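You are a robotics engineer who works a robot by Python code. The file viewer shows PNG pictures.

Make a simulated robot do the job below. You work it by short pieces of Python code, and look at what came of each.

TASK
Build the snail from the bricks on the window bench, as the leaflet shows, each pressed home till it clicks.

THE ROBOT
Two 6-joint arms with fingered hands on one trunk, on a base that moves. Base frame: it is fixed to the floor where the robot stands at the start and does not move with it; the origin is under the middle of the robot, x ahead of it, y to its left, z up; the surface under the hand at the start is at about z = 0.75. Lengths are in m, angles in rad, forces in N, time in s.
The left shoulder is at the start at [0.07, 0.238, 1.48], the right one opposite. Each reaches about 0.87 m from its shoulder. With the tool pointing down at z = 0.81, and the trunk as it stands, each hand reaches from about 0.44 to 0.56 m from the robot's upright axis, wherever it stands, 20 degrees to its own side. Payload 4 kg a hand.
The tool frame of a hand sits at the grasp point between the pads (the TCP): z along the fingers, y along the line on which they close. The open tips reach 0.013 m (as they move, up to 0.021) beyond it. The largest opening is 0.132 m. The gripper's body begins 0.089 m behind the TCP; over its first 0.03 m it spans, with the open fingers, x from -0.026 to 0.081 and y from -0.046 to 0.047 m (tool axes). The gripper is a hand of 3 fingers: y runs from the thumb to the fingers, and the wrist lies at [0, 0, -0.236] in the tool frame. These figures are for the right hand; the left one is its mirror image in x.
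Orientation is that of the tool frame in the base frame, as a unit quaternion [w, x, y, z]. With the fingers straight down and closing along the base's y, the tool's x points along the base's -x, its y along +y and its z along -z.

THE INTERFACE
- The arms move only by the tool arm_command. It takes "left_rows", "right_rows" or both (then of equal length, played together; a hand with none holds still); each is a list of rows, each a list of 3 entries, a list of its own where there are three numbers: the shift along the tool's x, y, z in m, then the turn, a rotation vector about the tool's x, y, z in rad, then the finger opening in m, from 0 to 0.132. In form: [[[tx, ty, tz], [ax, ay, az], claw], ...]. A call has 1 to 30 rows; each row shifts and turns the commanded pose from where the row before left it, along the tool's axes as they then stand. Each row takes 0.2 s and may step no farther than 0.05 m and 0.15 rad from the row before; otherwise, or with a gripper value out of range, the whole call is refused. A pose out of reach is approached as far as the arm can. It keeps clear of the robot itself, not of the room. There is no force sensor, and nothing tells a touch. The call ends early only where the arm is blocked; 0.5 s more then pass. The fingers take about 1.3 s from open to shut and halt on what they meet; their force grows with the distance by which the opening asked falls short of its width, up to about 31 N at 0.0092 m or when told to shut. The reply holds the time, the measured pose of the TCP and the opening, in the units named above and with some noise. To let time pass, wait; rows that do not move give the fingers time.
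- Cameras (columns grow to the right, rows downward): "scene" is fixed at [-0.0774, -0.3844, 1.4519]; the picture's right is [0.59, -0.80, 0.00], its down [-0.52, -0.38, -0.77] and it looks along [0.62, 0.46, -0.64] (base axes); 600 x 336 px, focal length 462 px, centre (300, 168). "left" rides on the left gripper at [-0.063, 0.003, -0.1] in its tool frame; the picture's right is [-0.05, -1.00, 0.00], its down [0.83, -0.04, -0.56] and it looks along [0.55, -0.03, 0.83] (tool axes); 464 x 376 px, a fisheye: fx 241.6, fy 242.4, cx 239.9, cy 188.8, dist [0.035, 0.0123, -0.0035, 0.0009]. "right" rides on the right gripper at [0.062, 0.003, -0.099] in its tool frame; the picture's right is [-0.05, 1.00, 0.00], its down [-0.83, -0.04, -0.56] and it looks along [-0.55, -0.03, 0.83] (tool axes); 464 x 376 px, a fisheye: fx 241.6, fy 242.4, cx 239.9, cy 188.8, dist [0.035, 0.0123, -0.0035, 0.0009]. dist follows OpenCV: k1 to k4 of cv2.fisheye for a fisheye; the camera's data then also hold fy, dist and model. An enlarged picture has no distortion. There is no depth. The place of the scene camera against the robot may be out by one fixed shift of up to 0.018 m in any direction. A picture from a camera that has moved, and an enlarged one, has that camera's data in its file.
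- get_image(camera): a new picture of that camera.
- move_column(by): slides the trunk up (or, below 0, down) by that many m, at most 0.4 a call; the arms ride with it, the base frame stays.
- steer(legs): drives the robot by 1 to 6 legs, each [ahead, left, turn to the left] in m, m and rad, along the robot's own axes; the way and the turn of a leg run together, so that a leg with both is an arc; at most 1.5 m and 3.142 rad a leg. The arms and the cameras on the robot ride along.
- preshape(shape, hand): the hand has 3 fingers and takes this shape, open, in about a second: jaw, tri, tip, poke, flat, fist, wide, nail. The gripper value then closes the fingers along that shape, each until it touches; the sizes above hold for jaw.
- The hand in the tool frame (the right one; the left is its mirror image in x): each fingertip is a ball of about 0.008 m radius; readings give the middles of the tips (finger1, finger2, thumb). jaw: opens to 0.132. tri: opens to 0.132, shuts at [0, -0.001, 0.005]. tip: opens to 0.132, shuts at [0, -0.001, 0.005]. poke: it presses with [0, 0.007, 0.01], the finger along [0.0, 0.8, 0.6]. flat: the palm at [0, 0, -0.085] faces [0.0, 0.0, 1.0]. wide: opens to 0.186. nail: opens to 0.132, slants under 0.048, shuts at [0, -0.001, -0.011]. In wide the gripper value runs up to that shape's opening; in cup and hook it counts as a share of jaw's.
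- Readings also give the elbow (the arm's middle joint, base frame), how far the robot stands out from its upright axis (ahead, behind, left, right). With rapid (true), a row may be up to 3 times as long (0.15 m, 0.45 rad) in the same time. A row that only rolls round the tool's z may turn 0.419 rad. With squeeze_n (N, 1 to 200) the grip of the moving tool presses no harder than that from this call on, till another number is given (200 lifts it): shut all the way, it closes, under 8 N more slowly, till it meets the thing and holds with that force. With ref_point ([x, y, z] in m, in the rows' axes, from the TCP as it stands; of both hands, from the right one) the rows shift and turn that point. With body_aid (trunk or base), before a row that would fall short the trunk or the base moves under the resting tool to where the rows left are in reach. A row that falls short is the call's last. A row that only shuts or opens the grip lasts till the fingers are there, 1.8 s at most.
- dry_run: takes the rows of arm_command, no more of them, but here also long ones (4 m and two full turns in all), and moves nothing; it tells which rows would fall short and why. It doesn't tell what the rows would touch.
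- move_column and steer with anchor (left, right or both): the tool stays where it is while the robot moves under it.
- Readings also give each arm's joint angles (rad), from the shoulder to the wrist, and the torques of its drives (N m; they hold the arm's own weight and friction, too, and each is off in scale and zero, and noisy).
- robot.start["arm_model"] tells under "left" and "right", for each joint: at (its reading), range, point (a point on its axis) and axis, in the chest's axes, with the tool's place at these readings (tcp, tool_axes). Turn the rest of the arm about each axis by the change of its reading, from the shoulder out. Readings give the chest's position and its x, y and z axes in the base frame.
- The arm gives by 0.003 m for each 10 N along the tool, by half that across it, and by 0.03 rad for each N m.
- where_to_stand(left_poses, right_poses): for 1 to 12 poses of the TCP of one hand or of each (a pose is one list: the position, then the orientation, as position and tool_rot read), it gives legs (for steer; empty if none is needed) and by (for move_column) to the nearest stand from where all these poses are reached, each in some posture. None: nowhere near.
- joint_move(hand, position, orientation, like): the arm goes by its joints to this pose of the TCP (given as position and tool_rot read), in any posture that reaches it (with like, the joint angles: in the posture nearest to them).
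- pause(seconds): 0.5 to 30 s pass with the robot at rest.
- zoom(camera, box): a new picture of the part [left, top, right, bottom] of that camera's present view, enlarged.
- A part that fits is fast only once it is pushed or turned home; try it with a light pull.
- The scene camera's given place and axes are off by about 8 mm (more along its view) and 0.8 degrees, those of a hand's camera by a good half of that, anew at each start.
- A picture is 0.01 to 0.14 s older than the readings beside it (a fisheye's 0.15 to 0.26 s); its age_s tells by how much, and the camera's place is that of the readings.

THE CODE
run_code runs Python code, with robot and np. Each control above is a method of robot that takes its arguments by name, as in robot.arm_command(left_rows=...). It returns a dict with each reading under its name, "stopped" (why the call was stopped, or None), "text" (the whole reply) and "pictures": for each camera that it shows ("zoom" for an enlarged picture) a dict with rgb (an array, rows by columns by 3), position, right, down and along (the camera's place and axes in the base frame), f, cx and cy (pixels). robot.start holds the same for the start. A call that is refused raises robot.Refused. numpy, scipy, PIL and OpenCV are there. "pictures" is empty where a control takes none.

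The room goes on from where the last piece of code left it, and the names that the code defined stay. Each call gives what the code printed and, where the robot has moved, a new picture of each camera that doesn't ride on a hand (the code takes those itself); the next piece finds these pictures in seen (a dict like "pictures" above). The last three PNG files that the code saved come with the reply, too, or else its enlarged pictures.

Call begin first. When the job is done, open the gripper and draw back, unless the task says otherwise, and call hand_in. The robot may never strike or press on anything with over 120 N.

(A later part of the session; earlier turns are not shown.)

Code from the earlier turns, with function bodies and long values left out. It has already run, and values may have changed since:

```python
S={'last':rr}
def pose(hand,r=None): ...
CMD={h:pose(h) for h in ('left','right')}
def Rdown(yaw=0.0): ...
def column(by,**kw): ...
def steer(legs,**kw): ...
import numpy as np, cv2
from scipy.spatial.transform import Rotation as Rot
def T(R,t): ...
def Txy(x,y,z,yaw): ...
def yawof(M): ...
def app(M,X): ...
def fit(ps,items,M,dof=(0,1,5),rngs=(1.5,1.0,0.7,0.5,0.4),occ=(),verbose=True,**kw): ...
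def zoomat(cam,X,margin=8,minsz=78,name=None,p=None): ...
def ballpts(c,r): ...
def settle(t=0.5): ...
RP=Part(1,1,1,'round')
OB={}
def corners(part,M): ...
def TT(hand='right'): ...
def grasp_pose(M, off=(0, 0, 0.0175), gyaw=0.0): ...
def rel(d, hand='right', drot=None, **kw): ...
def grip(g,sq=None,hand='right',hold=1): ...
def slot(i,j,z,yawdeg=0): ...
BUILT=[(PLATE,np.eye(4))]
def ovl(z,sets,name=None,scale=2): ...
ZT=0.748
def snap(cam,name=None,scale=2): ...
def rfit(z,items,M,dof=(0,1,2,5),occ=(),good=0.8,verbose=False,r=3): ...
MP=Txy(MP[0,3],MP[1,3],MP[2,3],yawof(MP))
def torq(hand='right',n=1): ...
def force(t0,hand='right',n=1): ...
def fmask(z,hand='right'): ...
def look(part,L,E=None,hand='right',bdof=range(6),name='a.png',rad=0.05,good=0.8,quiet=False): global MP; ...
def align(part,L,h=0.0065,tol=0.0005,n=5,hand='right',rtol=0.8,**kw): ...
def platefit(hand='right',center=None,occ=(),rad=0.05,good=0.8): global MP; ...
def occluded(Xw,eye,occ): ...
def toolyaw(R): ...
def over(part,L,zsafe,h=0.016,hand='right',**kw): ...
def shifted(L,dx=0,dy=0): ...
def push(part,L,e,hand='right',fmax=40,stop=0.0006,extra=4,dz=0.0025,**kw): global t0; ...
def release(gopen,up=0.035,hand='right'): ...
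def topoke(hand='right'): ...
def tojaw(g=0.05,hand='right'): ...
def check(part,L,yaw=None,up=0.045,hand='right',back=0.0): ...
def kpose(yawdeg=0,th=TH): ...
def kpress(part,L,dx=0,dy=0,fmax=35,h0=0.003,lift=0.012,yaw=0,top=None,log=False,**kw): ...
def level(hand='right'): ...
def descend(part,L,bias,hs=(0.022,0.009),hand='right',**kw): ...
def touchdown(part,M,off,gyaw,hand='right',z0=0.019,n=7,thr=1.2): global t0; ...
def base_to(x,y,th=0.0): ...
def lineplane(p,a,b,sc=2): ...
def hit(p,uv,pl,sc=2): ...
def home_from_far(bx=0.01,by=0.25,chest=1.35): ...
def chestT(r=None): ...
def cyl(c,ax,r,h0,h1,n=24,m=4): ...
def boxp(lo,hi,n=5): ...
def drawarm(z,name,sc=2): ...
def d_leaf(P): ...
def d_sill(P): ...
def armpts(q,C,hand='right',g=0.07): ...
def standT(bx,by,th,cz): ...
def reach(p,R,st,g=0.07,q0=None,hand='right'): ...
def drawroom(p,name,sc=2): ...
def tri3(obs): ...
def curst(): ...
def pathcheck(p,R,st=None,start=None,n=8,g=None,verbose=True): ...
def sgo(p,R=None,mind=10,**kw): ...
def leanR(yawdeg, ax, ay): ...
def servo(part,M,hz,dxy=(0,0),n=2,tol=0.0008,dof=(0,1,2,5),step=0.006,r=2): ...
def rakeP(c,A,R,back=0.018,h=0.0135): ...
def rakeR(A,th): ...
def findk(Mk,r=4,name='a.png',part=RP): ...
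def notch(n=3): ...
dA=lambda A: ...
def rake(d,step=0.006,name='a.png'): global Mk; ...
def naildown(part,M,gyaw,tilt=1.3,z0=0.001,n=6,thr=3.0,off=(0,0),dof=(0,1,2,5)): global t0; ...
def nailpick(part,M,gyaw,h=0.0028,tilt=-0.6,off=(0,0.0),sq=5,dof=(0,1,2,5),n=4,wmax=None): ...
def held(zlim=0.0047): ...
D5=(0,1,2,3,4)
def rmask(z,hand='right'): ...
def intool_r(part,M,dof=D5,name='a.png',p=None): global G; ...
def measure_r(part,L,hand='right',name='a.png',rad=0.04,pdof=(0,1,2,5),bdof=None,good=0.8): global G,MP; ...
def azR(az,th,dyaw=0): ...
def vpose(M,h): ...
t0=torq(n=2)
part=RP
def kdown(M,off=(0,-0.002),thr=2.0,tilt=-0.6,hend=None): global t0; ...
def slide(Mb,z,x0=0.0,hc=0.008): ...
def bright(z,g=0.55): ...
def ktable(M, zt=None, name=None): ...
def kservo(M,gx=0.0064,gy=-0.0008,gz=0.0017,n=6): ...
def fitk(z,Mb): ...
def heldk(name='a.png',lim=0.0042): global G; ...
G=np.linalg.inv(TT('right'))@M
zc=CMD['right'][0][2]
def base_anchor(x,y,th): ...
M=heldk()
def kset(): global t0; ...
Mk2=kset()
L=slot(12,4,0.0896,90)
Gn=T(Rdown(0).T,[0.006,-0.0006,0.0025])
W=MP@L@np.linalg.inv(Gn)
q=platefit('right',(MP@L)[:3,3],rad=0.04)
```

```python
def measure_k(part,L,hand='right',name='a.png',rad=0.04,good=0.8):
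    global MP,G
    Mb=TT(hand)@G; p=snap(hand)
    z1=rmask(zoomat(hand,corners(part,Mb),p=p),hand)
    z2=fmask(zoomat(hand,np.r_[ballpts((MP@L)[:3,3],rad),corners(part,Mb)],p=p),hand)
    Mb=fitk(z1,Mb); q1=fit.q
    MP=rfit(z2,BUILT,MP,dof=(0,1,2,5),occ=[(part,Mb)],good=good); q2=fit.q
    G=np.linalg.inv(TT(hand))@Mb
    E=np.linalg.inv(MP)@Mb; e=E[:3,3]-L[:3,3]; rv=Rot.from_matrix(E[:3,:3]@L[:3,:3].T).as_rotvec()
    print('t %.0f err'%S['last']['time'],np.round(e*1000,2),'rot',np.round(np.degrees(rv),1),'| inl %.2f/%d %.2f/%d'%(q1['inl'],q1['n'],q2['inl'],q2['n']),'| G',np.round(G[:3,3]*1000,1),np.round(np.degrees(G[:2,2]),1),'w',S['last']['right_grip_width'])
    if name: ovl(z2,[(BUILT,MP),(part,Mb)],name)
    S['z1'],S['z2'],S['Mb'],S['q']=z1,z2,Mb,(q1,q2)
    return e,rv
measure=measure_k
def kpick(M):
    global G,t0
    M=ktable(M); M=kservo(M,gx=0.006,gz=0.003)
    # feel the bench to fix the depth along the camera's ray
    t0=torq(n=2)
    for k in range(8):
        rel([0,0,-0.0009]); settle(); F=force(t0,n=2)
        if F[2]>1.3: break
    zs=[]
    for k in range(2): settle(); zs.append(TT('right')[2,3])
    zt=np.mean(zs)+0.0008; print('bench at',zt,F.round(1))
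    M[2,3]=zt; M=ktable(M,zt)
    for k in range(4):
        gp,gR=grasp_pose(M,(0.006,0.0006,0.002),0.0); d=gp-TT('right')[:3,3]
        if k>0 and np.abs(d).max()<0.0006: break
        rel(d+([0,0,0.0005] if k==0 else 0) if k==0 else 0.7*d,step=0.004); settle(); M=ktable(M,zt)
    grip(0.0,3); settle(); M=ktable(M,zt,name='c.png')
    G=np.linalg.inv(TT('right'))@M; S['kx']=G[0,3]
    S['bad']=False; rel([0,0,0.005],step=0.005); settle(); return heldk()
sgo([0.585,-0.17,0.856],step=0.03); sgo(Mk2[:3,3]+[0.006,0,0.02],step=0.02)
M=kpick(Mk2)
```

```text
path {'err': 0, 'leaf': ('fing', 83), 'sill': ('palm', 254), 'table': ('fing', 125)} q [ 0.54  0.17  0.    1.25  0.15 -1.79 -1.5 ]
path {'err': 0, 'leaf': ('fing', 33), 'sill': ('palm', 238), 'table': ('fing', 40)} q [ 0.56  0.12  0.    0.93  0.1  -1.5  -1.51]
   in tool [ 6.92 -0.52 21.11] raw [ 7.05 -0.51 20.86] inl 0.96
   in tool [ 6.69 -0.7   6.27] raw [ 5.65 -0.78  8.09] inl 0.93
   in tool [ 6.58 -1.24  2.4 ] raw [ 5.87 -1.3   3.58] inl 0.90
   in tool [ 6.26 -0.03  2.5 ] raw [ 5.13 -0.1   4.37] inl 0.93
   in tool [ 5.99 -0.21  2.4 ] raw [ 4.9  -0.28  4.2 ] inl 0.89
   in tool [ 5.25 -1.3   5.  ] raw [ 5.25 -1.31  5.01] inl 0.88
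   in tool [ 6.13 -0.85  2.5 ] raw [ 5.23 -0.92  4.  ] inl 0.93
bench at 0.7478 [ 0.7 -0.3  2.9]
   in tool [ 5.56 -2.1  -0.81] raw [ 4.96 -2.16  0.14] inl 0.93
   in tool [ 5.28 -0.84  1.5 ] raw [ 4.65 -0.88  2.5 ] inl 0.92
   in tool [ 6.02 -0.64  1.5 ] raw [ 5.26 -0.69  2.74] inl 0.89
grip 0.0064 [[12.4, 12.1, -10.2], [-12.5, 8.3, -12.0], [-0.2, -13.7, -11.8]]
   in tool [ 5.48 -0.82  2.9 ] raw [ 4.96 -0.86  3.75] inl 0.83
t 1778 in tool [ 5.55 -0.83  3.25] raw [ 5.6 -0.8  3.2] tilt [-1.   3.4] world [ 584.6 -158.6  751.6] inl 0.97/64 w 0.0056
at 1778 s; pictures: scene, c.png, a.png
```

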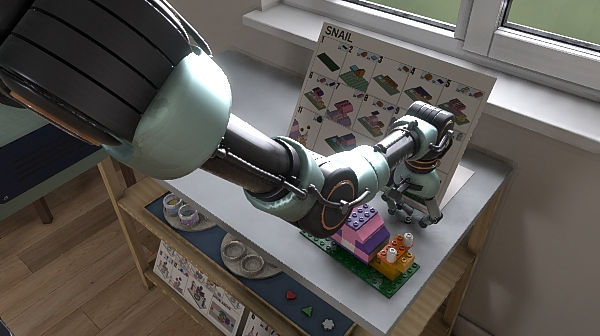

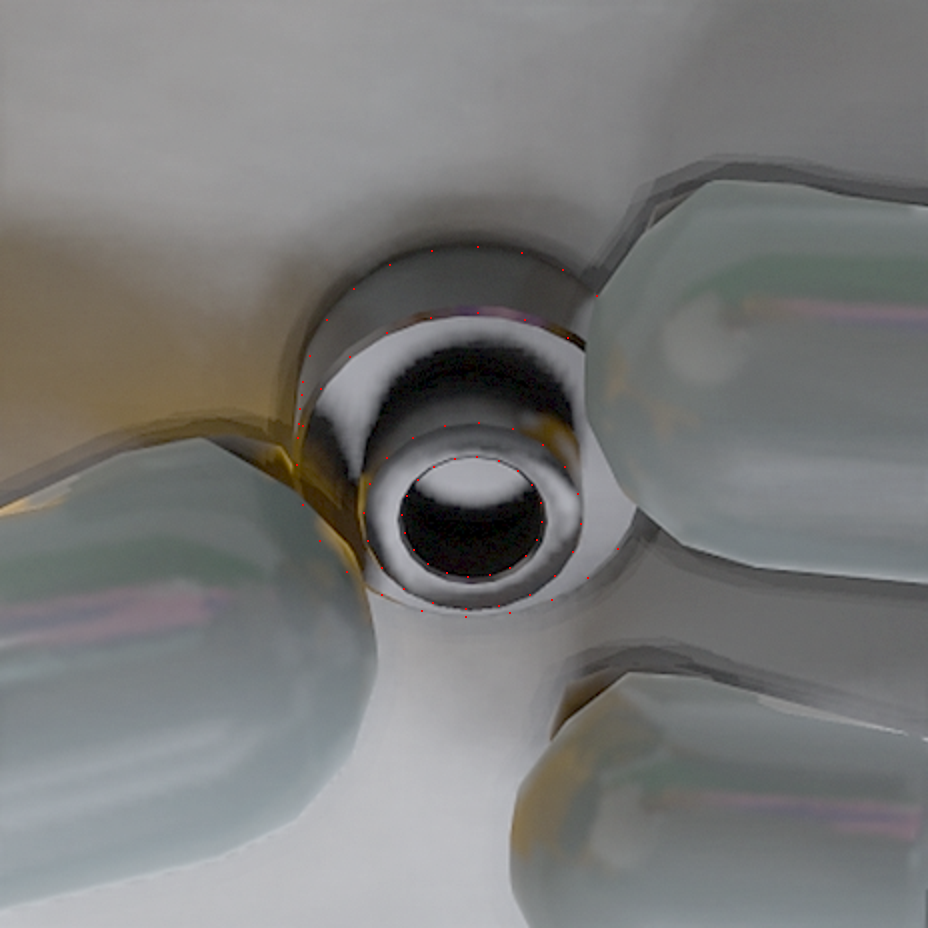

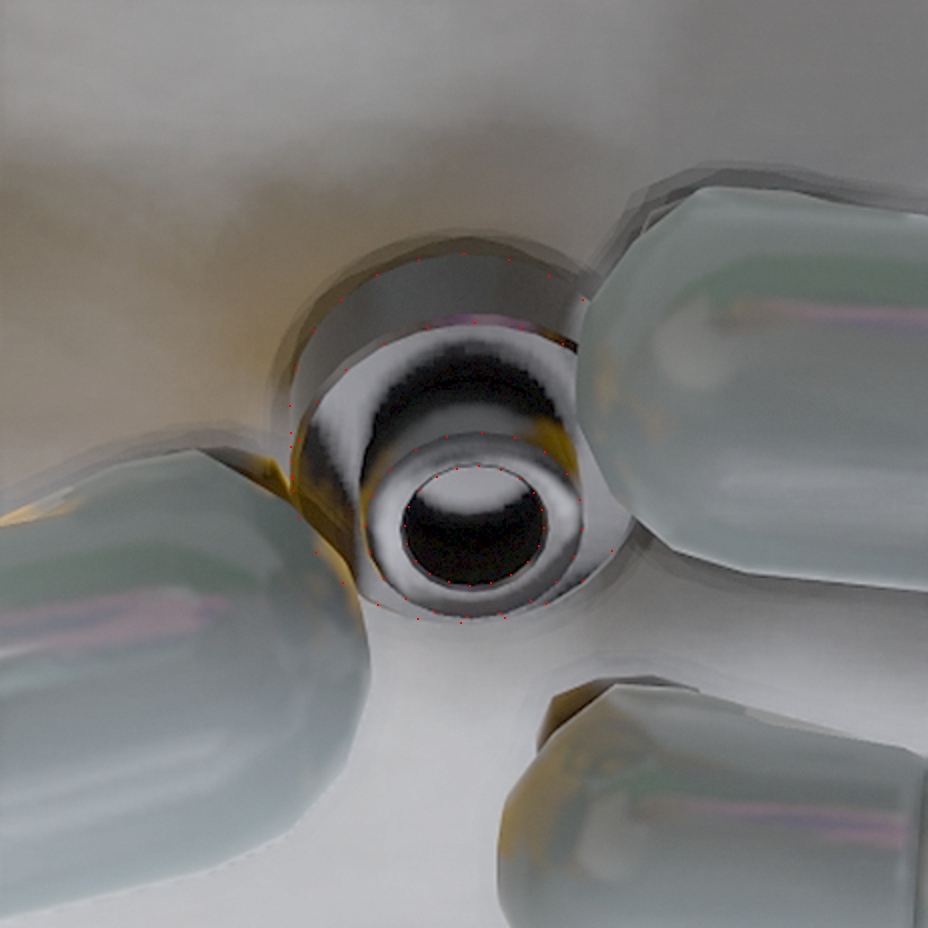

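```python
import inspect
M=heldk()
print(L[:3,3], (MP@L)[:3,3]); print(pose('right'))
```

```text
t 1778 in tool [ 5.55 -0.81  3.27] raw [ 5.6 -0.8  3.1] tilt [-1.1  3.4] world [ 584.6 -158.6  751.5] inl 0.94/64 w 0.0056
[0.088  0.024  0.0896] [ 0.475  -0.2033  0.8378]
(array([ 0.5902, -0.1583,  0.7548]), array([[-0.996 ,  0.0899, -0.0001],
       [ 0.0899,  0.9959, -0.002 ],
       [-0.0001, -0.002 , -1.    ]]))
at 1778 s; pictures: a.png
```

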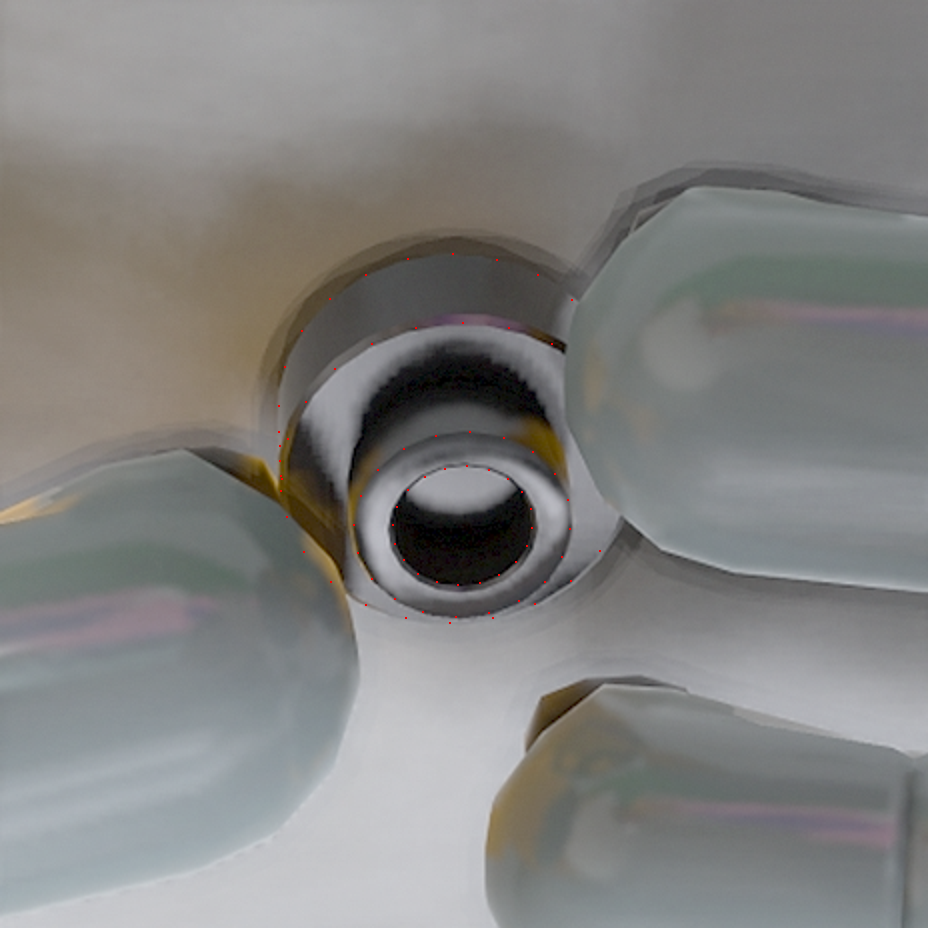

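```python
sgo([0.585,-0.17,0.856],step=0.02)
M=heldk(name='b.png',lim=0.0046)
W=MP@L@np.linalg.inv(G); print('tool yaw %.1f'%toolyaw(W[:3,:3]),W[:3,3]); print(np.round(W[:3,:3],3))
```

```text
path {'err': 0, 'leaf': ('fing', 35), 'sill': ('palm', 241), 'table': ('fing', 39)} q [ 0.53  0.16  0.    1.25  0.14 -1.79 -1.54]
t 1780 in tool [ 5.64 -0.93  3.16] raw [ 5.4 -0.9  3.5] tilt [-2.6  0.6] world [ 578.1 -171.6  853.6] inl 0.90/63 w 0.0059
tool yaw -10.2 [ 0.4806 -0.2034  0.8412]
[[-0.983  0.177  0.045]
 [ 0.177  0.984  0.003]
 [-0.044  0.011 -0.999]]
at 1781 s; pictures: scene, b.png
```

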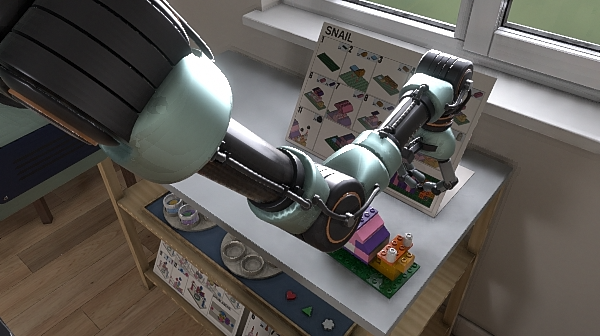

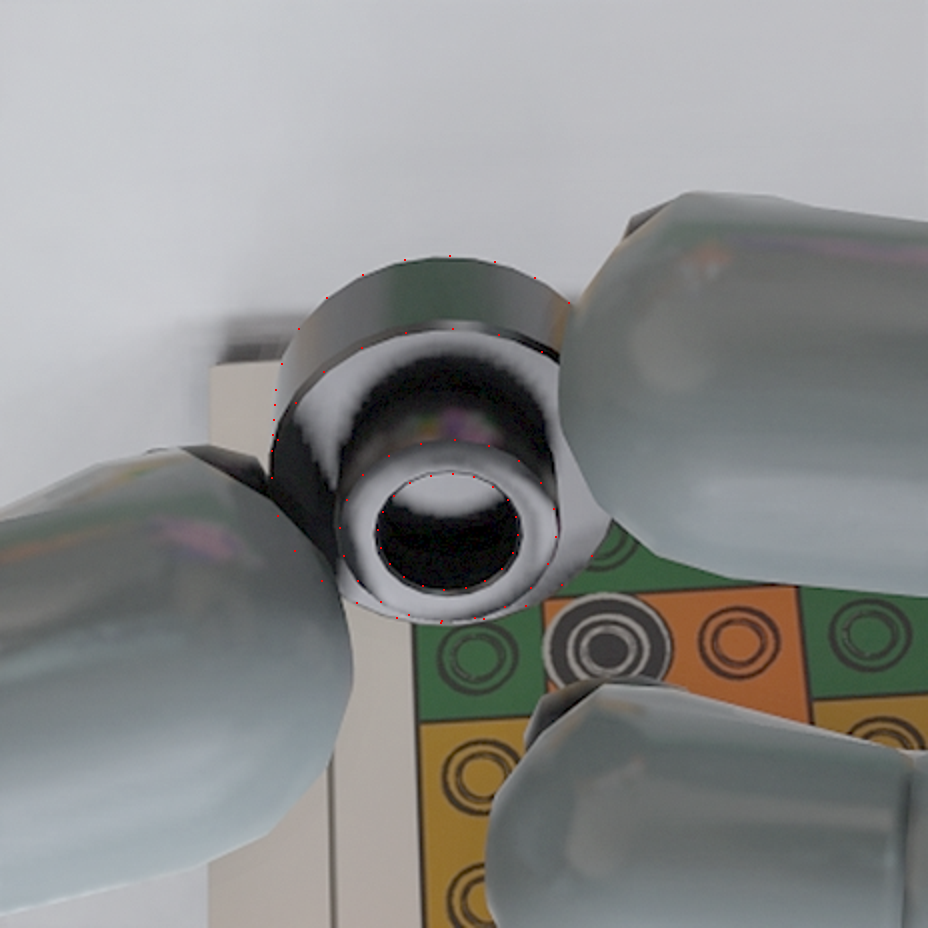

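```python
dy=np.radians(-7.9-toolyaw(W[:3,:3]))
for s in (1,-1):
    Gn=G@Txy(0,0,0,s*dy); Wn=MP@L@np.linalg.inv(Gn)
    if abs(toolyaw(Wn[:3,:3])+7.9)<0.3: G=Gn; W=Wn; break
print(toolyaw(W[:3,:3]))
sgo([W[0,3],W[1,3],0.856],W[:3,:3],step=0.025)
e,rv=measure(part,L)
```

```text
-7.900154120207958
path {'err': 0, 'leaf': ('fing', 97), 'sill': ('palm', 269), 'table': ('fing', 127)} q [ 0.16  0.37  0.    1.74  0.39 -1.85 -1.37]
t 1783 err [-0.41  0.95 13.16] rot [-0.9  0.4 -0. ] | inl 0.92/64 0.87/675 | G [ 5.7 -1.   3. ] [-3.1  0.2] w 0.0059
at 1783 s; pictures: scene, a.png
```

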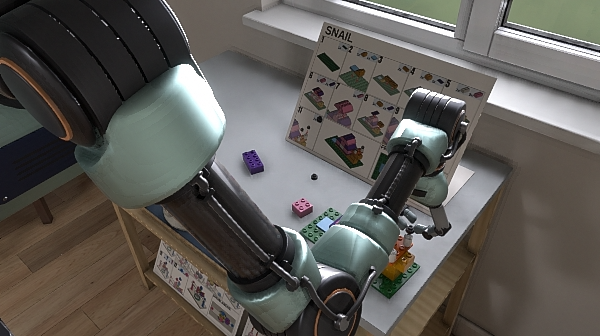

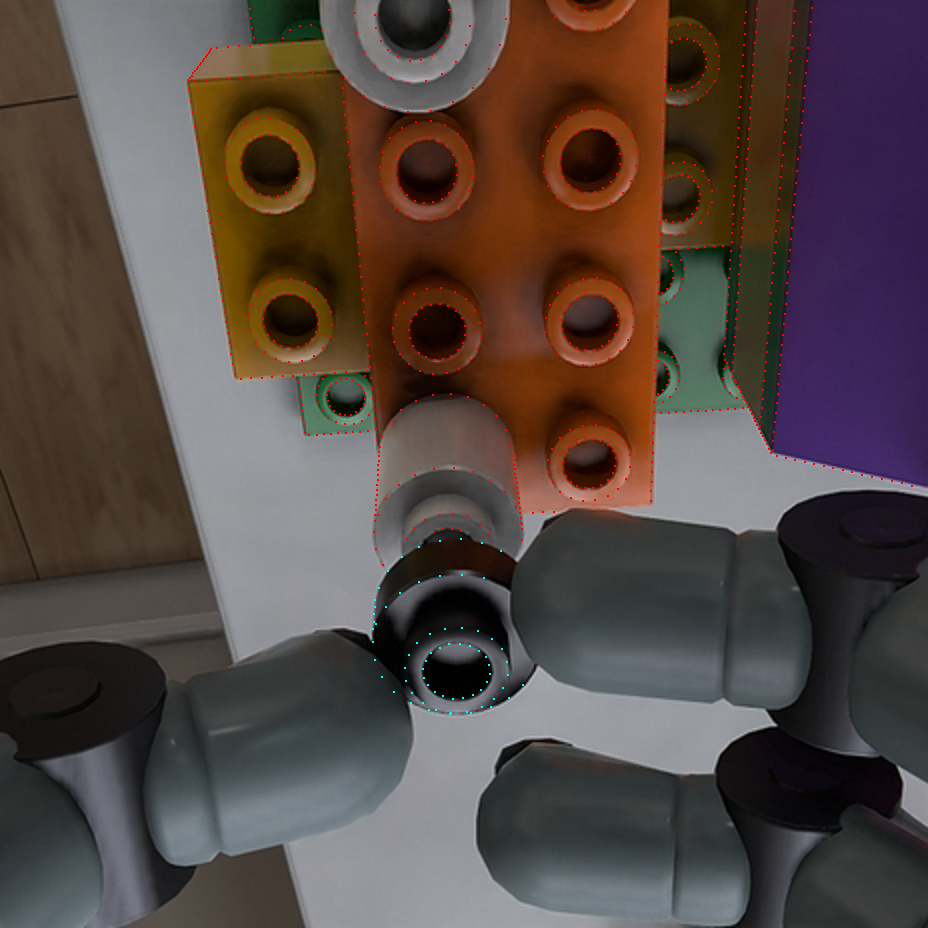

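```python
e,rv=align(part,L,h=0.0058,tol=0.0004,rtol=3,n=3)
```

```text
t 1784 err [-0.1  -0.46  6.64] rot [ 0.1 -0.3  0. ] | inl 0.94/64 0.90/618 | G [ 5.7 -1.   3. ] [-3.1  0.8] w 0.0059
t 1786 err [-0.2  -0.04  6.86] rot [ 0.1 -0.1 -0. ] | inl 0.91/64 0.89/639 | G [ 5.7 -1.   3. ] [-3.   0.6] w 0.0059
at 1786 s; pictures: scene, a.png
```

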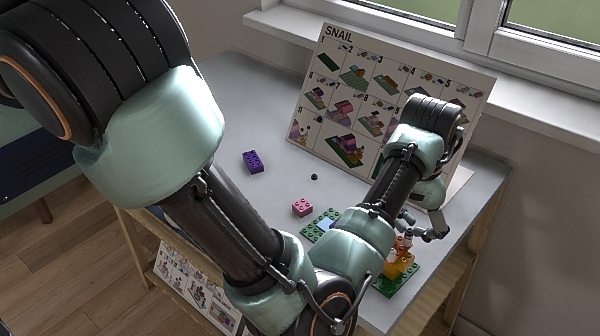

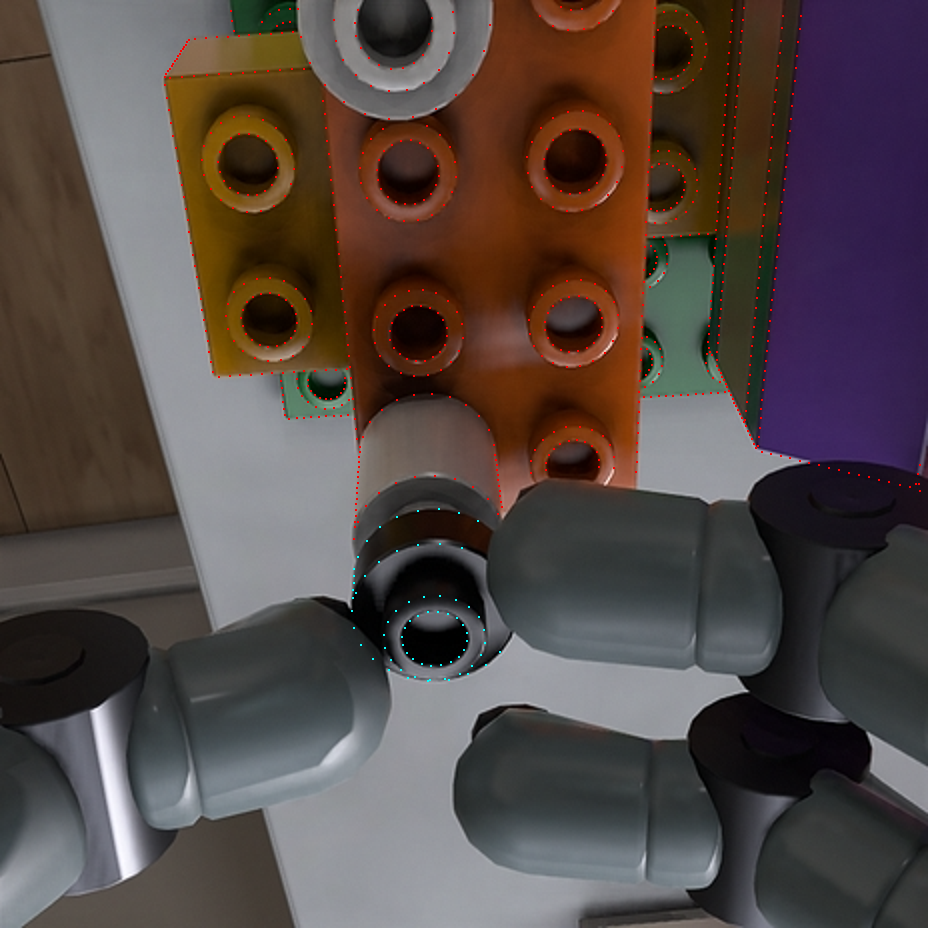

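```python
e,rv=push(part,L,e,fmax=6.5,stop=0.0006,extra=2.5,dz=0.0012)
```

```text
t 1787 err [0.19 0.14 3.22] rot [-0.6  0.6  0. ] | inl 0.88/64 0.90/633 | G [ 5.7 -1.1  3. ] [-3.7 -0.1] w 0.0059
     F [-0.3 -0.7  0.3]
t 1788 err [0.2  0.1  2.91] rot [2.3 1.2 0. ] | inl 0.91/64 0.89/620 | G [ 5.5 -1.1  2.8] [-0.8 -0.8] w 0.0056
     F [ 0.5 -0.5  1.4]
t 1789 err [0.12 0.11 2.34] rot [-0.2  1.   0.1] | inl 0.89/62 0.90/628 | G [ 5.7 -1.3  2.4] [-3.4 -0.6] w 0.0061
     F [-1.5 -0.5  3.2]
t 1790 err [0.05 0.06 1.85] rot [2.8 1.8 0.1] | inl 0.90/62 0.90/584 | G [ 5.5 -1.3  2.2] [-0.3 -1.5] w 0.0062
     F [ 0.6 -0.8  4.1]
t 1791 err [-0.06  0.05  1.02] rot [ 4.5  3.7 -0.4] | inl 0.87/62 0.91/613 | G [ 5.4 -1.2  2.3] [ 0.9 -3. ] w 0.0062
     F [ 0.8 -0.7  3.5]
t 1792 err [ 0.16  0.09 -0.  ] rot [-0.4  1.2  0. ] | inl 0.87/62 0.88/620 | G [ 5.7 -1.4  2.1] [-3.2 -0.5] w 0.0062
     F [-1.  -0.6  3.9]
t 1793 err [ 0.12 -0.03 -0.12] rot [-0.4 -0.1  0.1] | inl 0.89/62 0.88/599 | G [ 5.7 -1.3  1.6] [-3.6  0.3] w 0.0063
     F [ 0.3 -1.   5.1]
t 1794 err [ 0.21  0.19 -0.42] rot [-0.4 -0.  -0.4] | inl 0.88/65 0.89/594 | G [ 5.7 -1.2  0.3] [-3.9  0.8] w 0.0064
     F [-1.1  0.7  5.4]
t 1795 err [ 0.22  0.12 -0.21] rot [-0.6 -0.6 -0.3] | inl 0.86/64 0.86/594 | G [ 5.7 -1.2 -0.6] [-3.6  0.8] w 0.007
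     F [ 0.2 -0.8  6.7]
     unloaded F [-1.4 -0.3  3.3]
at 1796 s; pictures: scene, a.png
```

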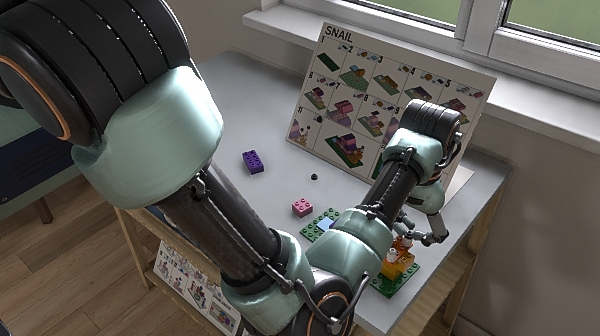

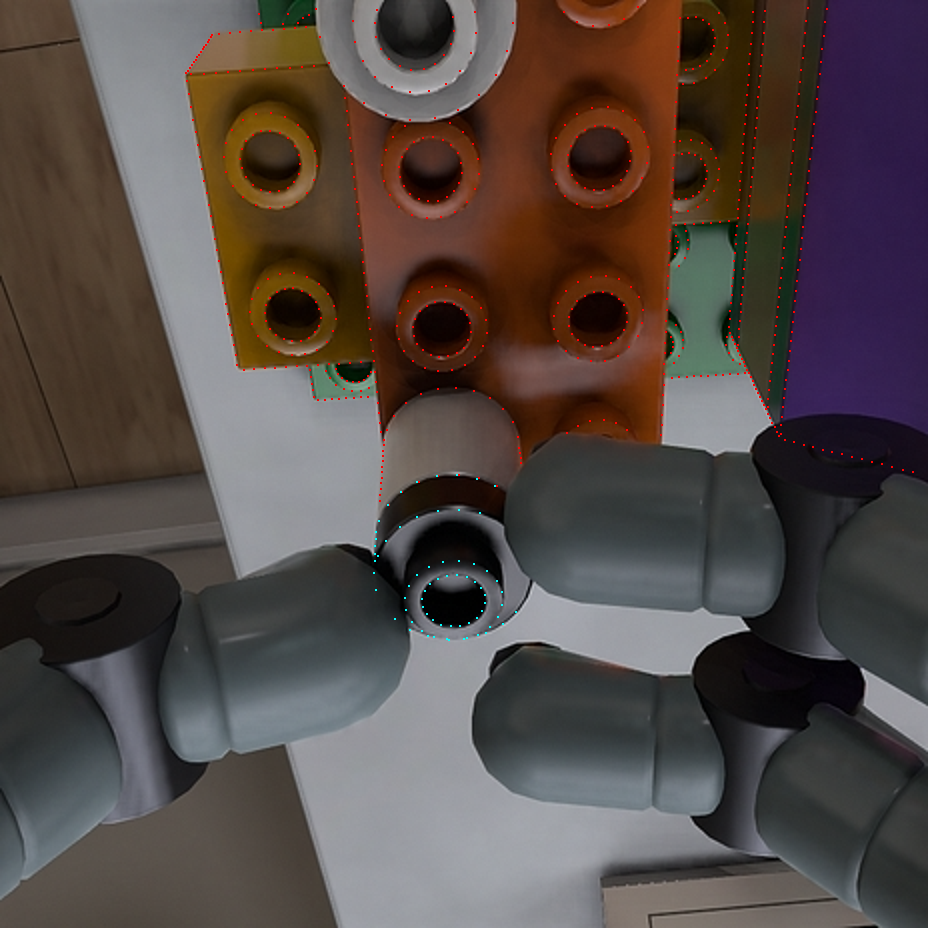

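```python
grip(0.014); grip(0.026); settle()
rel([0,0,0.012],step=0.006); settle()
z=zoomat('right',np.r_[ballpts((MP@L)[:3,3],0.02)]); 
from PIL import Image
Image.fromarray(bright(z)['rgb']).save('b.png')
```

```text
grip 0.0134 [[12.3, 14.3, -10.4], [-12.3, 14.7, -10.8], [0.9, -16.5, -11.4]]
grip 0.025 [[12.5, 21.0, -9.5], [-12.1, 20.2, -10.8], [0.4, -23.0, -12.1]]
at 1800 s; pictures: scene, b.png
```

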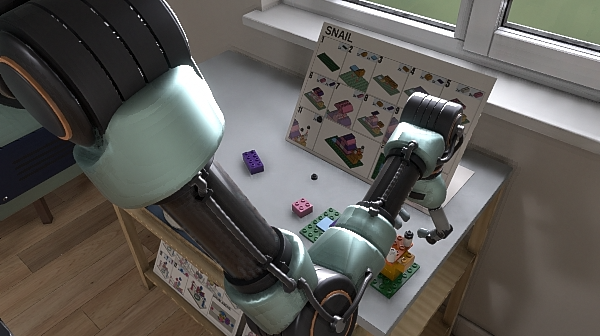

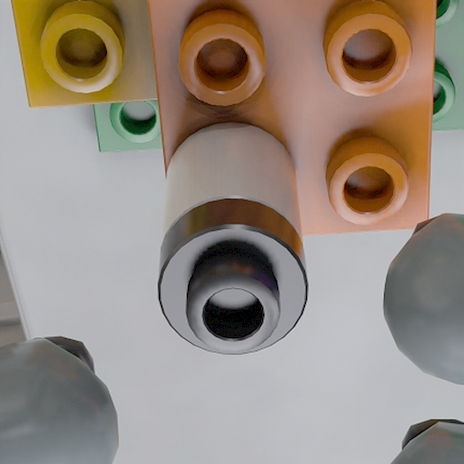

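```python
e,rv=look(part,L,E=L,bdof=(2,),name=None,rad=0.04)
p,R=pose('right')
sgo([p[0]+0.0,p[1],0.866],R,step=0.02)
sgo([p[0]-0.045,p[1],0.866],R,step=0.02)
e,rv=look(part,L,E=L,bdof=(2,),rad=0.04)
```

```text
look [-0.   -0.    0.14] rot [ 0. -0.  0.] | inl 0.83/146 0.88/662 | plate [ 464.  -112.7  748. ] -97.83
path {'err': 0, 'leaf': ('fing', 166), 'sill': ('palm', 357), 'table': ('fing', 121)} q [ 0.17  0.38  0.    1.76  0.39 -1.87 -1.36]
path {'err': 0, 'leaf': ('fing', 180), 'sill': ('palm', 366), 'table': ('fing', 137)} q [ 0.02  0.46  0.    1.92  0.48 -1.86 -1.27]
look [-0.   -0.    0.09] rot [-0.  0. -0.] | inl 0.92/148 0.86/389 | plate [ 462.8 -112.3  747.3] -97.99
at 1803 s; pictures: scene, a.png
```

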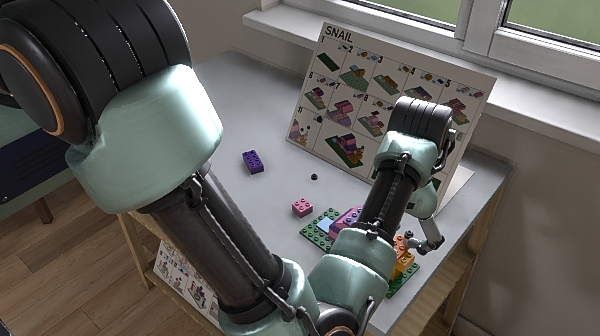

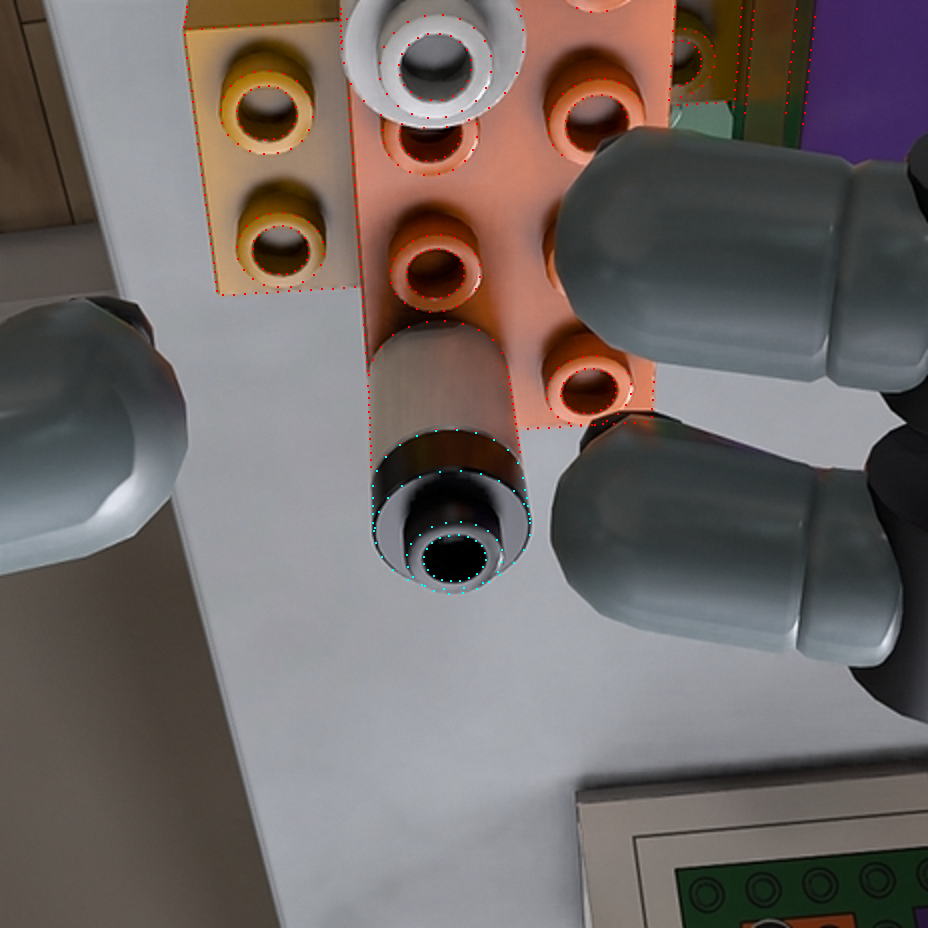

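```python
BUILT.append((part,L)); Lback=L
L=slot(12,1,0.0896,90); print((MP@L)[:3,3])
print(OB['black1'])
print({k:v for k,v in S['last'].items() if k not in('text','pictures')})
```

```text
[ 0.4269 -0.1962  0.8368]
[<Part object at 0x7efd16b50b90>, array([[ 0.9965,  0.0839,  0.    ,  0.5866],
       [-0.0839,  0.9965,  0.    ,  0.0775],
       [ 0.    ,  0.    ,  1.    ,  0.748 ],
       [ 0.    ,  0.    ,  0.    ,  1.    ]])]
{'stopped': None, 'time': 1802.9, 'left_position': [0.38, 0.4012, 1.3745], 'left_tool_rot': [0.989, 0.025, 0.086, -0.119], 'left_grip_width': 0.0297, 'left_shape': 'jaw', 'left_fingertips': [[-0.0115, 0.0222, 0.0036], [0.0116, 0.0221, 0.005], [0.0002, -0.0236, 0.004]], 'left_joint angles': [-0.18, 0.316, 0.0, 2.335, 0.332, 0.85, 1.573], 'left_joint torques': [4.54, 2.53, 0.9, 5.37, 0.02, 0.16, 0.15], 'left_elbow': [0.0632, 0.48, 1.0037], 'right_position': [0.437, -0.2044, 0.8646], 'right_tool_rot': [0.026, 0.072, 0.997, 0.001], 'right_grip_width': 0.0251, 'right_shape': 'nail', 'right_fingertips': [[0.0125, 0.021, -0.0095], [-0.0121, 0.0202, -0.0108], [0.0004, -0.023, -0.0121]], 'right_joint angles': [0.023, 0.464, 0.0, 1.922, 0.483, -1.854, -1.274], 'right_joint torques': [7.94, 4.82, -0.95, 6.3, 0.05, 0.17, 0.26], 'right_elbow': [0.1182, -0.2339, 1.0241], 'trunk travel left (down, up)': [-0.756, 0.184], 'robot x, y, heading': [0.017, 0.1462, -0.003], 'stands out': [0.459, 0.262, 0.401, 0.449], 'chest position': [0.0176, 0.1435, 1.3084], 'chest axes': [[1.0, -0.006, -0.0014], [0.006, 1.0, 0.0002], [0.0014, -0.0002, 1.0]]}
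at 1803 s; pictures: none, as the robot has not moved
```

```python
print(curst())
Mk=Txy(0.5866,0.0775,ZT,yawof(MP)+np.pi/2)
gp,gR=grasp_pose(Mk,(0.006,0.0006,0.002),0.0); print(gp,toolyaw(gR))
q0=np.array(S['last']['right_joint angles'])
st0=curst()
for bx,by in ((0.017,0.146),(0.017,0.22),(0.017,0.30),(0.017,0.38),(0.05,0.3)):
    for cz in (st0[3],):
        st=(bx,by,0.0,cz)
        for nm,pp in (('pick',gp),('pick+3',gp+[0,0,0.03]),('high',np.r_[gp[:2],0.862]),('mid',np.r_[0.53,-0.06,0.87]),('eye',np.array([0.433,-0.197,0.84]))):
            q,er,a,b,c=reach(pp,gR,st,g=0.025,q0=q0); print(bx,by,nm,round(er*1000,1),a,b,c,np.round(q,2))
```

```text
(0.017, 0.1462, -0.003, 1.3084)
[0.5926 0.0773 0.75  ] -7.989841729465809
0.017 0.146 pick 0.0 ('fing', 37) ('palm', 251) ('fing', 22) [ 0.7  -0.29  0.    0.59 -0.23 -1.32 -1.18]
0.017 0.146 pick+3 0.0 ('fing', 53) ('palm', 251) ('fing', 52) [ 0.64 -0.31  0.    0.78 -0.25 -1.45 -1.21]
0.017 0.146 high 0.0 ('fing', 95) ('palm', 263) ('fing', 134) [ 0.61 -0.36  0.    1.08 -0.29 -1.72 -1.27]
0.017 0.146 mid 0.0 ('fing', 144) ('palm', 318) ('fing', 142) [ 0.36 -0.1   0.    1.58 -0.1  -1.94 -1.43]
0.017 0.146 eye 0.0 ('fing', 202) ('palm', 398) ('fing', 112) [ 0.03  0.4   0.    1.85  0.41 -1.85 -1.32]
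0.017 0.22 pick 0.0 ('fing', 37) ('palm', 251) ('fing', 22) [ 0.6  -0.18  0.    0.79 -0.15 -1.41 -1.31]
0.017 0.22 pick+3 0.0 ('fing', 53) ('palm', 251) ('fing', 52) [ 0.57 -0.19  0.    0.94 -0.16 -1.52 -1.32]
0.017 0.22 high 0.0 ('fing', 95) ('palm', 263) ('fing', 134) [ 0.57 -0.21  0.    1.2  -0.18 -1.78 -1.35]
0.017 0.22 mid 0.0 ('fing', 144) ('palm', 318) ('fing', 142) [ 0.36  0.11  0.    1.58  0.11 -1.94 -1.43]
0.017 0.22 eye 0.0 ('fing', 202) ('palm', 398) ('fing', 112) [ 0.01  0.64  0.    1.75  0.65 -1.72 -1.32]
0.017 0.3 pick 0.0 ('fing', 37) ('palm', 251) ('fing', 22) [ 0.57 -0.03  0.    0.87 -0.03 -1.44 -1.41]
0.017 0.3 pick+3 0.0 ('fing', 53) ('palm', 251) ('fing', 52) [ 0.55 -0.04  0.    1.   -0.03 -1.55 -1.41]
0.017 0.3 high 0.0 ('fing', 95) ('palm', 263) ('fing', 134) [ 0.55 -0.04  0.    1.25 -0.04 -1.81 -1.42]
0.017 0.3 mid 0.0 ('fing', 144) ('palm', 318) ('fing', 142) [ 0.36  0.33  0.    1.51  0.32 -1.88 -1.45]
0.017 0.3 eye 0.0 ('fing', 202) ('palm', 398) ('fing', 112) [ 0.01  0.83  0.    1.58  0.82 -1.59 -1.43]
0.017 0.38 pick 0.0 ('fing', 37) ('palm', 251) ('fing', 22) [ 0.58  0.11  0.    0.84  0.09 -1.43 -1.51]
0.017 0.38 pick+3 0.0 ('fing', 53) ('palm', 251) ('fing', 52) [ 0.56  0.12  0.    0.98  0.1  -1.54 -1.5 ]
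0.017 0.38 high 0.0 ('fing', 95) ('palm', 263) ('fing', 134) [ 0.56  0.14  0.    1.24  0.12 -1.8  -1.48]
0.017 0.38 mid 0.0 ('fing', 144) ('palm', 318) ('fing', 142) [ 0.39  0.51  0.    1.38  0.48 -1.8  -1.52]
0.017 0.38 eye 0.0 ('fing', 202) ('palm', 398) ('fing', 112) [ 0.07  0.92  0.    1.33  0.91 -1.5  -1.62]
0.05 0.3 pick 0.0 ('fing', 37) ('palm', 251) ('fing', 22) [ 0.43 -0.04  0.    1.09 -0.03 -1.53 -1.41]
0.05 0.3 pick+3 0.0 ('fing', 53) ('palm', 251) ('fing', 52) [ 0.42 -0.04  0.    1.2  -0.04 -1.63 -1.42]
0.05 0.3 high 0.0 ('fing', 95) ('palm', 263) ('fing', 134) [ 0.44 -0.05  0.    1.43 -0.05 -1.87 -1.42]
0.05 0.3 mid 0.0 ('fing', 144) ('palm', 318) ('fing', 142) [ 0.26  0.38  0.    1.66  0.38 -1.91 -1.4 ]
0.05 0.3 eye 0.0 ('fing', 202) ('palm', 398) ('fing', 112) [-0.15  0.95  0.    1.69  0.94 -1.49 -1.34]
at 1803 s; pictures: none, as the robot has not moved
```

```python
print('tops',sorted([round(float((MP@l)[2,3]+q.H()),3) for q,l in BUILT])[-6:])
p,R=pose('right'); sgo([0.48,p[1],0.89],gR,step=0.02)
sgo([0.56,-0.10,0.885],gR,step=0.03)
base_to(0.017,0.22,0.0); settle(); CMD['right']=pose('right'); print(S['last']['robot x, y, heading'],pose('right')[0])
sgo(np.r_[gp[:2],0.86],gR,step=0.03)
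sgo(gp+[0,0,0.028],gR,step=0.02,g=0.024)
Mk=ktable(Mk,name='a.png'); print(Mk[:3,3])
```

```text
tops [0.837, 0.837, 0.837, 0.837, 0.843, 0.843]
path {'err': 0, 'leaf': ('fing', 188), 'sill': ('palm', 363), 'table': ('fing', 139)} q [ 0.22  0.39  0.    1.77  0.41 -1.98 -1.35]
path {'err': 0, 'leaf': ('fing', 124), 'sill': ('palm', 291), 'table': ('fing', 157)} q [ 0.46  0.01  0.    1.47  0.01 -1.94 -1.44]
base [0.0164, 0.2195, -0.004] stopped None R [0.558, -0.0228, 0.8852] L [0.381, 0.4771, 1.3743] out [0.58, 0.262, 0.402, 0.313]
[0.0164, 0.2194, -0.004] [ 0.5581 -0.0228  0.8853]
path {'err': 0, 'leaf': ('fing', 94), 'sill': ('palm', 263), 'table': ('fing', 132)} q [ 0.57 -0.22  0.    1.19 -0.19 -1.77 -1.35]
path {'err': 0, 'leaf': ('fing', 52), 'sill': ('palm', 251), 'table': ('fing', 50)} q [ 0.58 -0.19  0.    0.92 -0.16 -1.51 -1.32]
   in tool [ 9.66 -0.21 29.82] raw [ 2.93 -0.68 45.18] inl 0.51
[0.5846 0.079  0.748 ]
at 1812 s; pictures: scene, a.png
```

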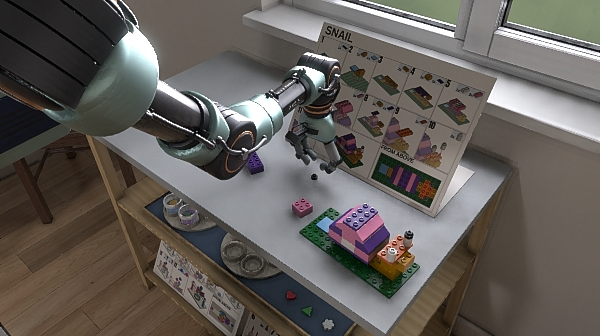

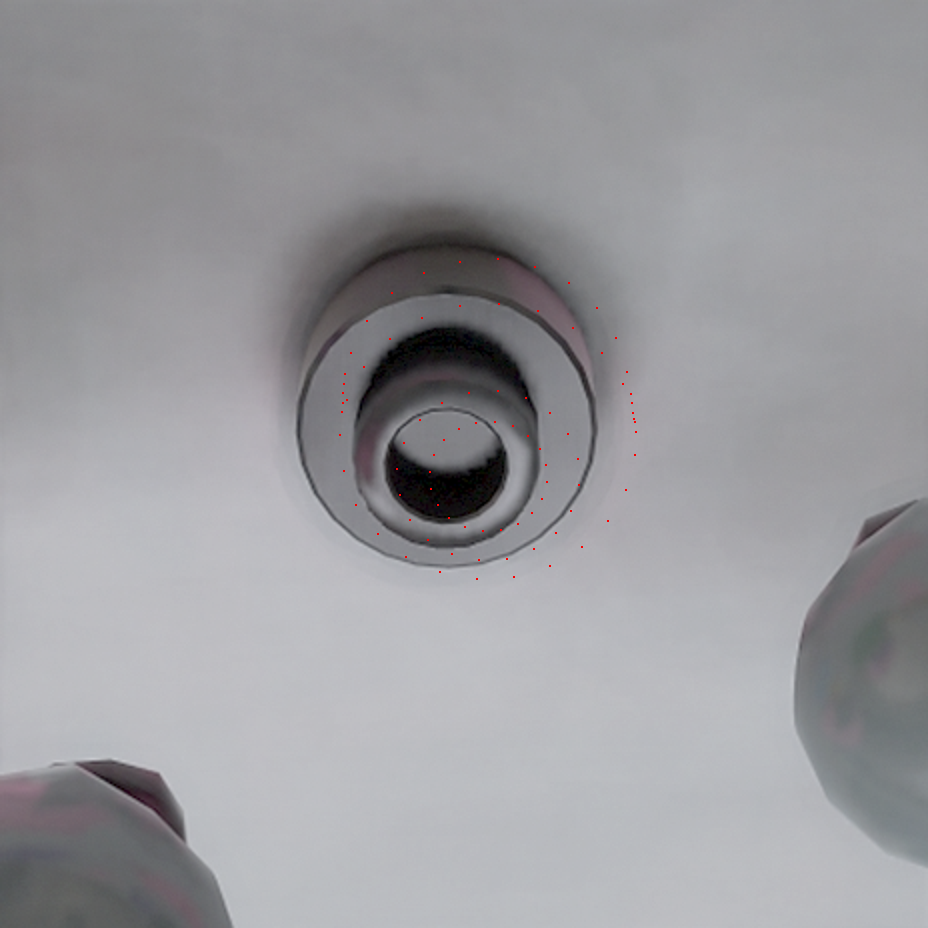

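```python
Mk[:2,3]+=[-0.001,-0.0022]
z=rmask(zoomat('right',corners(RP,Mk),margin=16)); Mk=rfit(bright(z),RP,Mk,r=4,dof=(0,1),good=0.8); print(Mk[:3,3],fit.q['inl'])
Mk=ktable(Mk,name='a.png'); print(Mk[:3,3])
```

```text
[0.5836 0.0769 0.748 ] 0.9178082191780822
   in tool [10.43 -2.36 29.82] raw [10.14 -2.4  30.48] inl 0.93
[0.5836 0.077  0.748 ]
at 1812 s; pictures: a.png
```

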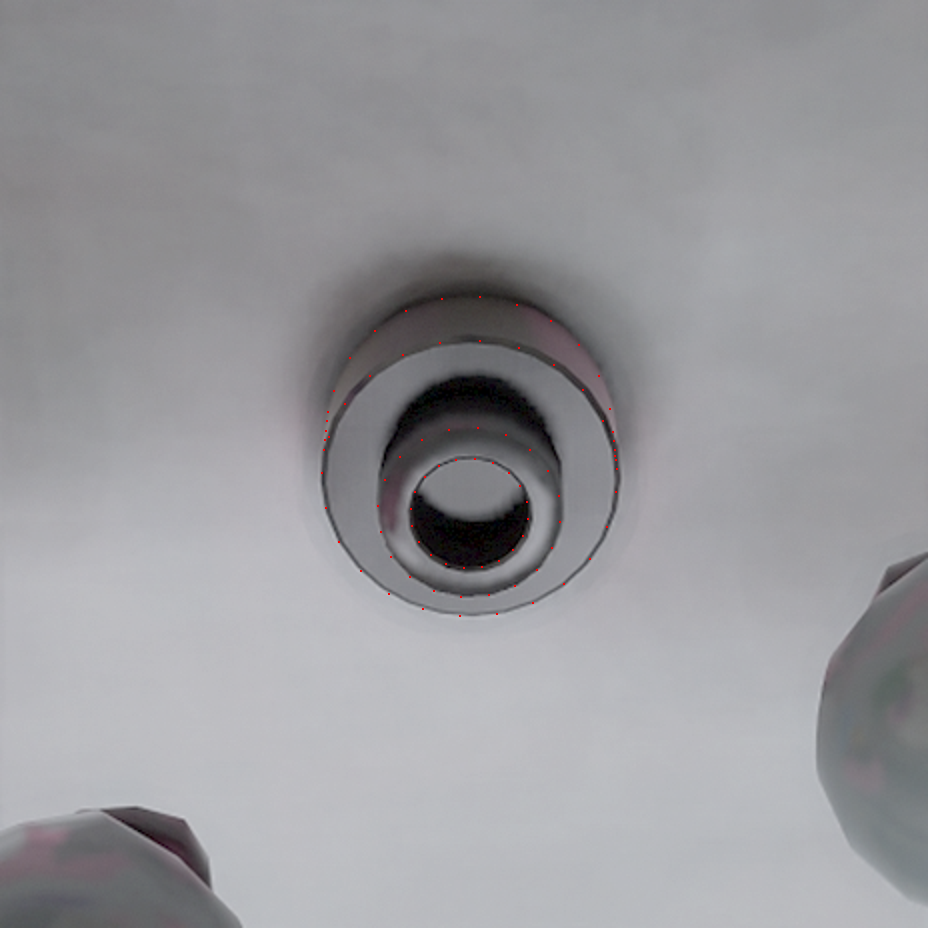

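```python
M=kpick(Mk)
```

```text
in tool [10.45 -2.39 29.82] raw [10.07 -2.43 30.69] inl 0.93
   in tool [7.42 0.2  8.37] raw [ 6.39  0.14 10.22] inl 0.93
   in tool [ 5.84 -1.52  2.41] raw [ 4.65 -1.63  4.36] inl 0.96
   in tool [ 4.9  -0.93  2.82] raw [ 3.84 -1.01  4.53] inl 0.95
   in tool [5.86 0.03 2.71] raw [ 4.85 -0.03  4.38] inl 0.96
   in tool [ 5.9  -1.3   4.11] raw [ 5.12 -1.36  5.41] inl 0.96
   in tool [ 5.76 -1.32  3.81] raw [ 5.33 -1.36  4.52] inl 0.99
bench at 0.7483500000000001 [0.4 0.4 2.3]
   in tool [ 5.64 -1.44 -0.74] raw [ 4.9  -1.51  0.43] inl 0.95
   in tool [5.49 0.61 1.37] raw [4.87 0.58 2.37] inl 0.92
   in tool [ 7.58 -0.24  1.27] raw [ 6.66 -0.3   2.81] inl 0.92
   in tool [ 5.9  -0.74  1.46] raw [ 4.64 -0.83  3.52] inl 0.92
grip 0.0057 [[12.1, 12.2, -9.9], [-12.0, 7.0, -12.5], [-0.1, -14.1, -11.7]]
   in tool [ 4.11 -0.19  1.86] raw [ 2.72 -0.28  4.07] inl 0.86
t 1835 in tool [ 4.06  0.37 -0.64] raw [2.4 0.3 2.1] tilt [0.8 0.8] world [587.   79.5 754.7] inl 0.76/55 w 0.0045
at 1835 s; pictures: scene, c.png, a.png
```

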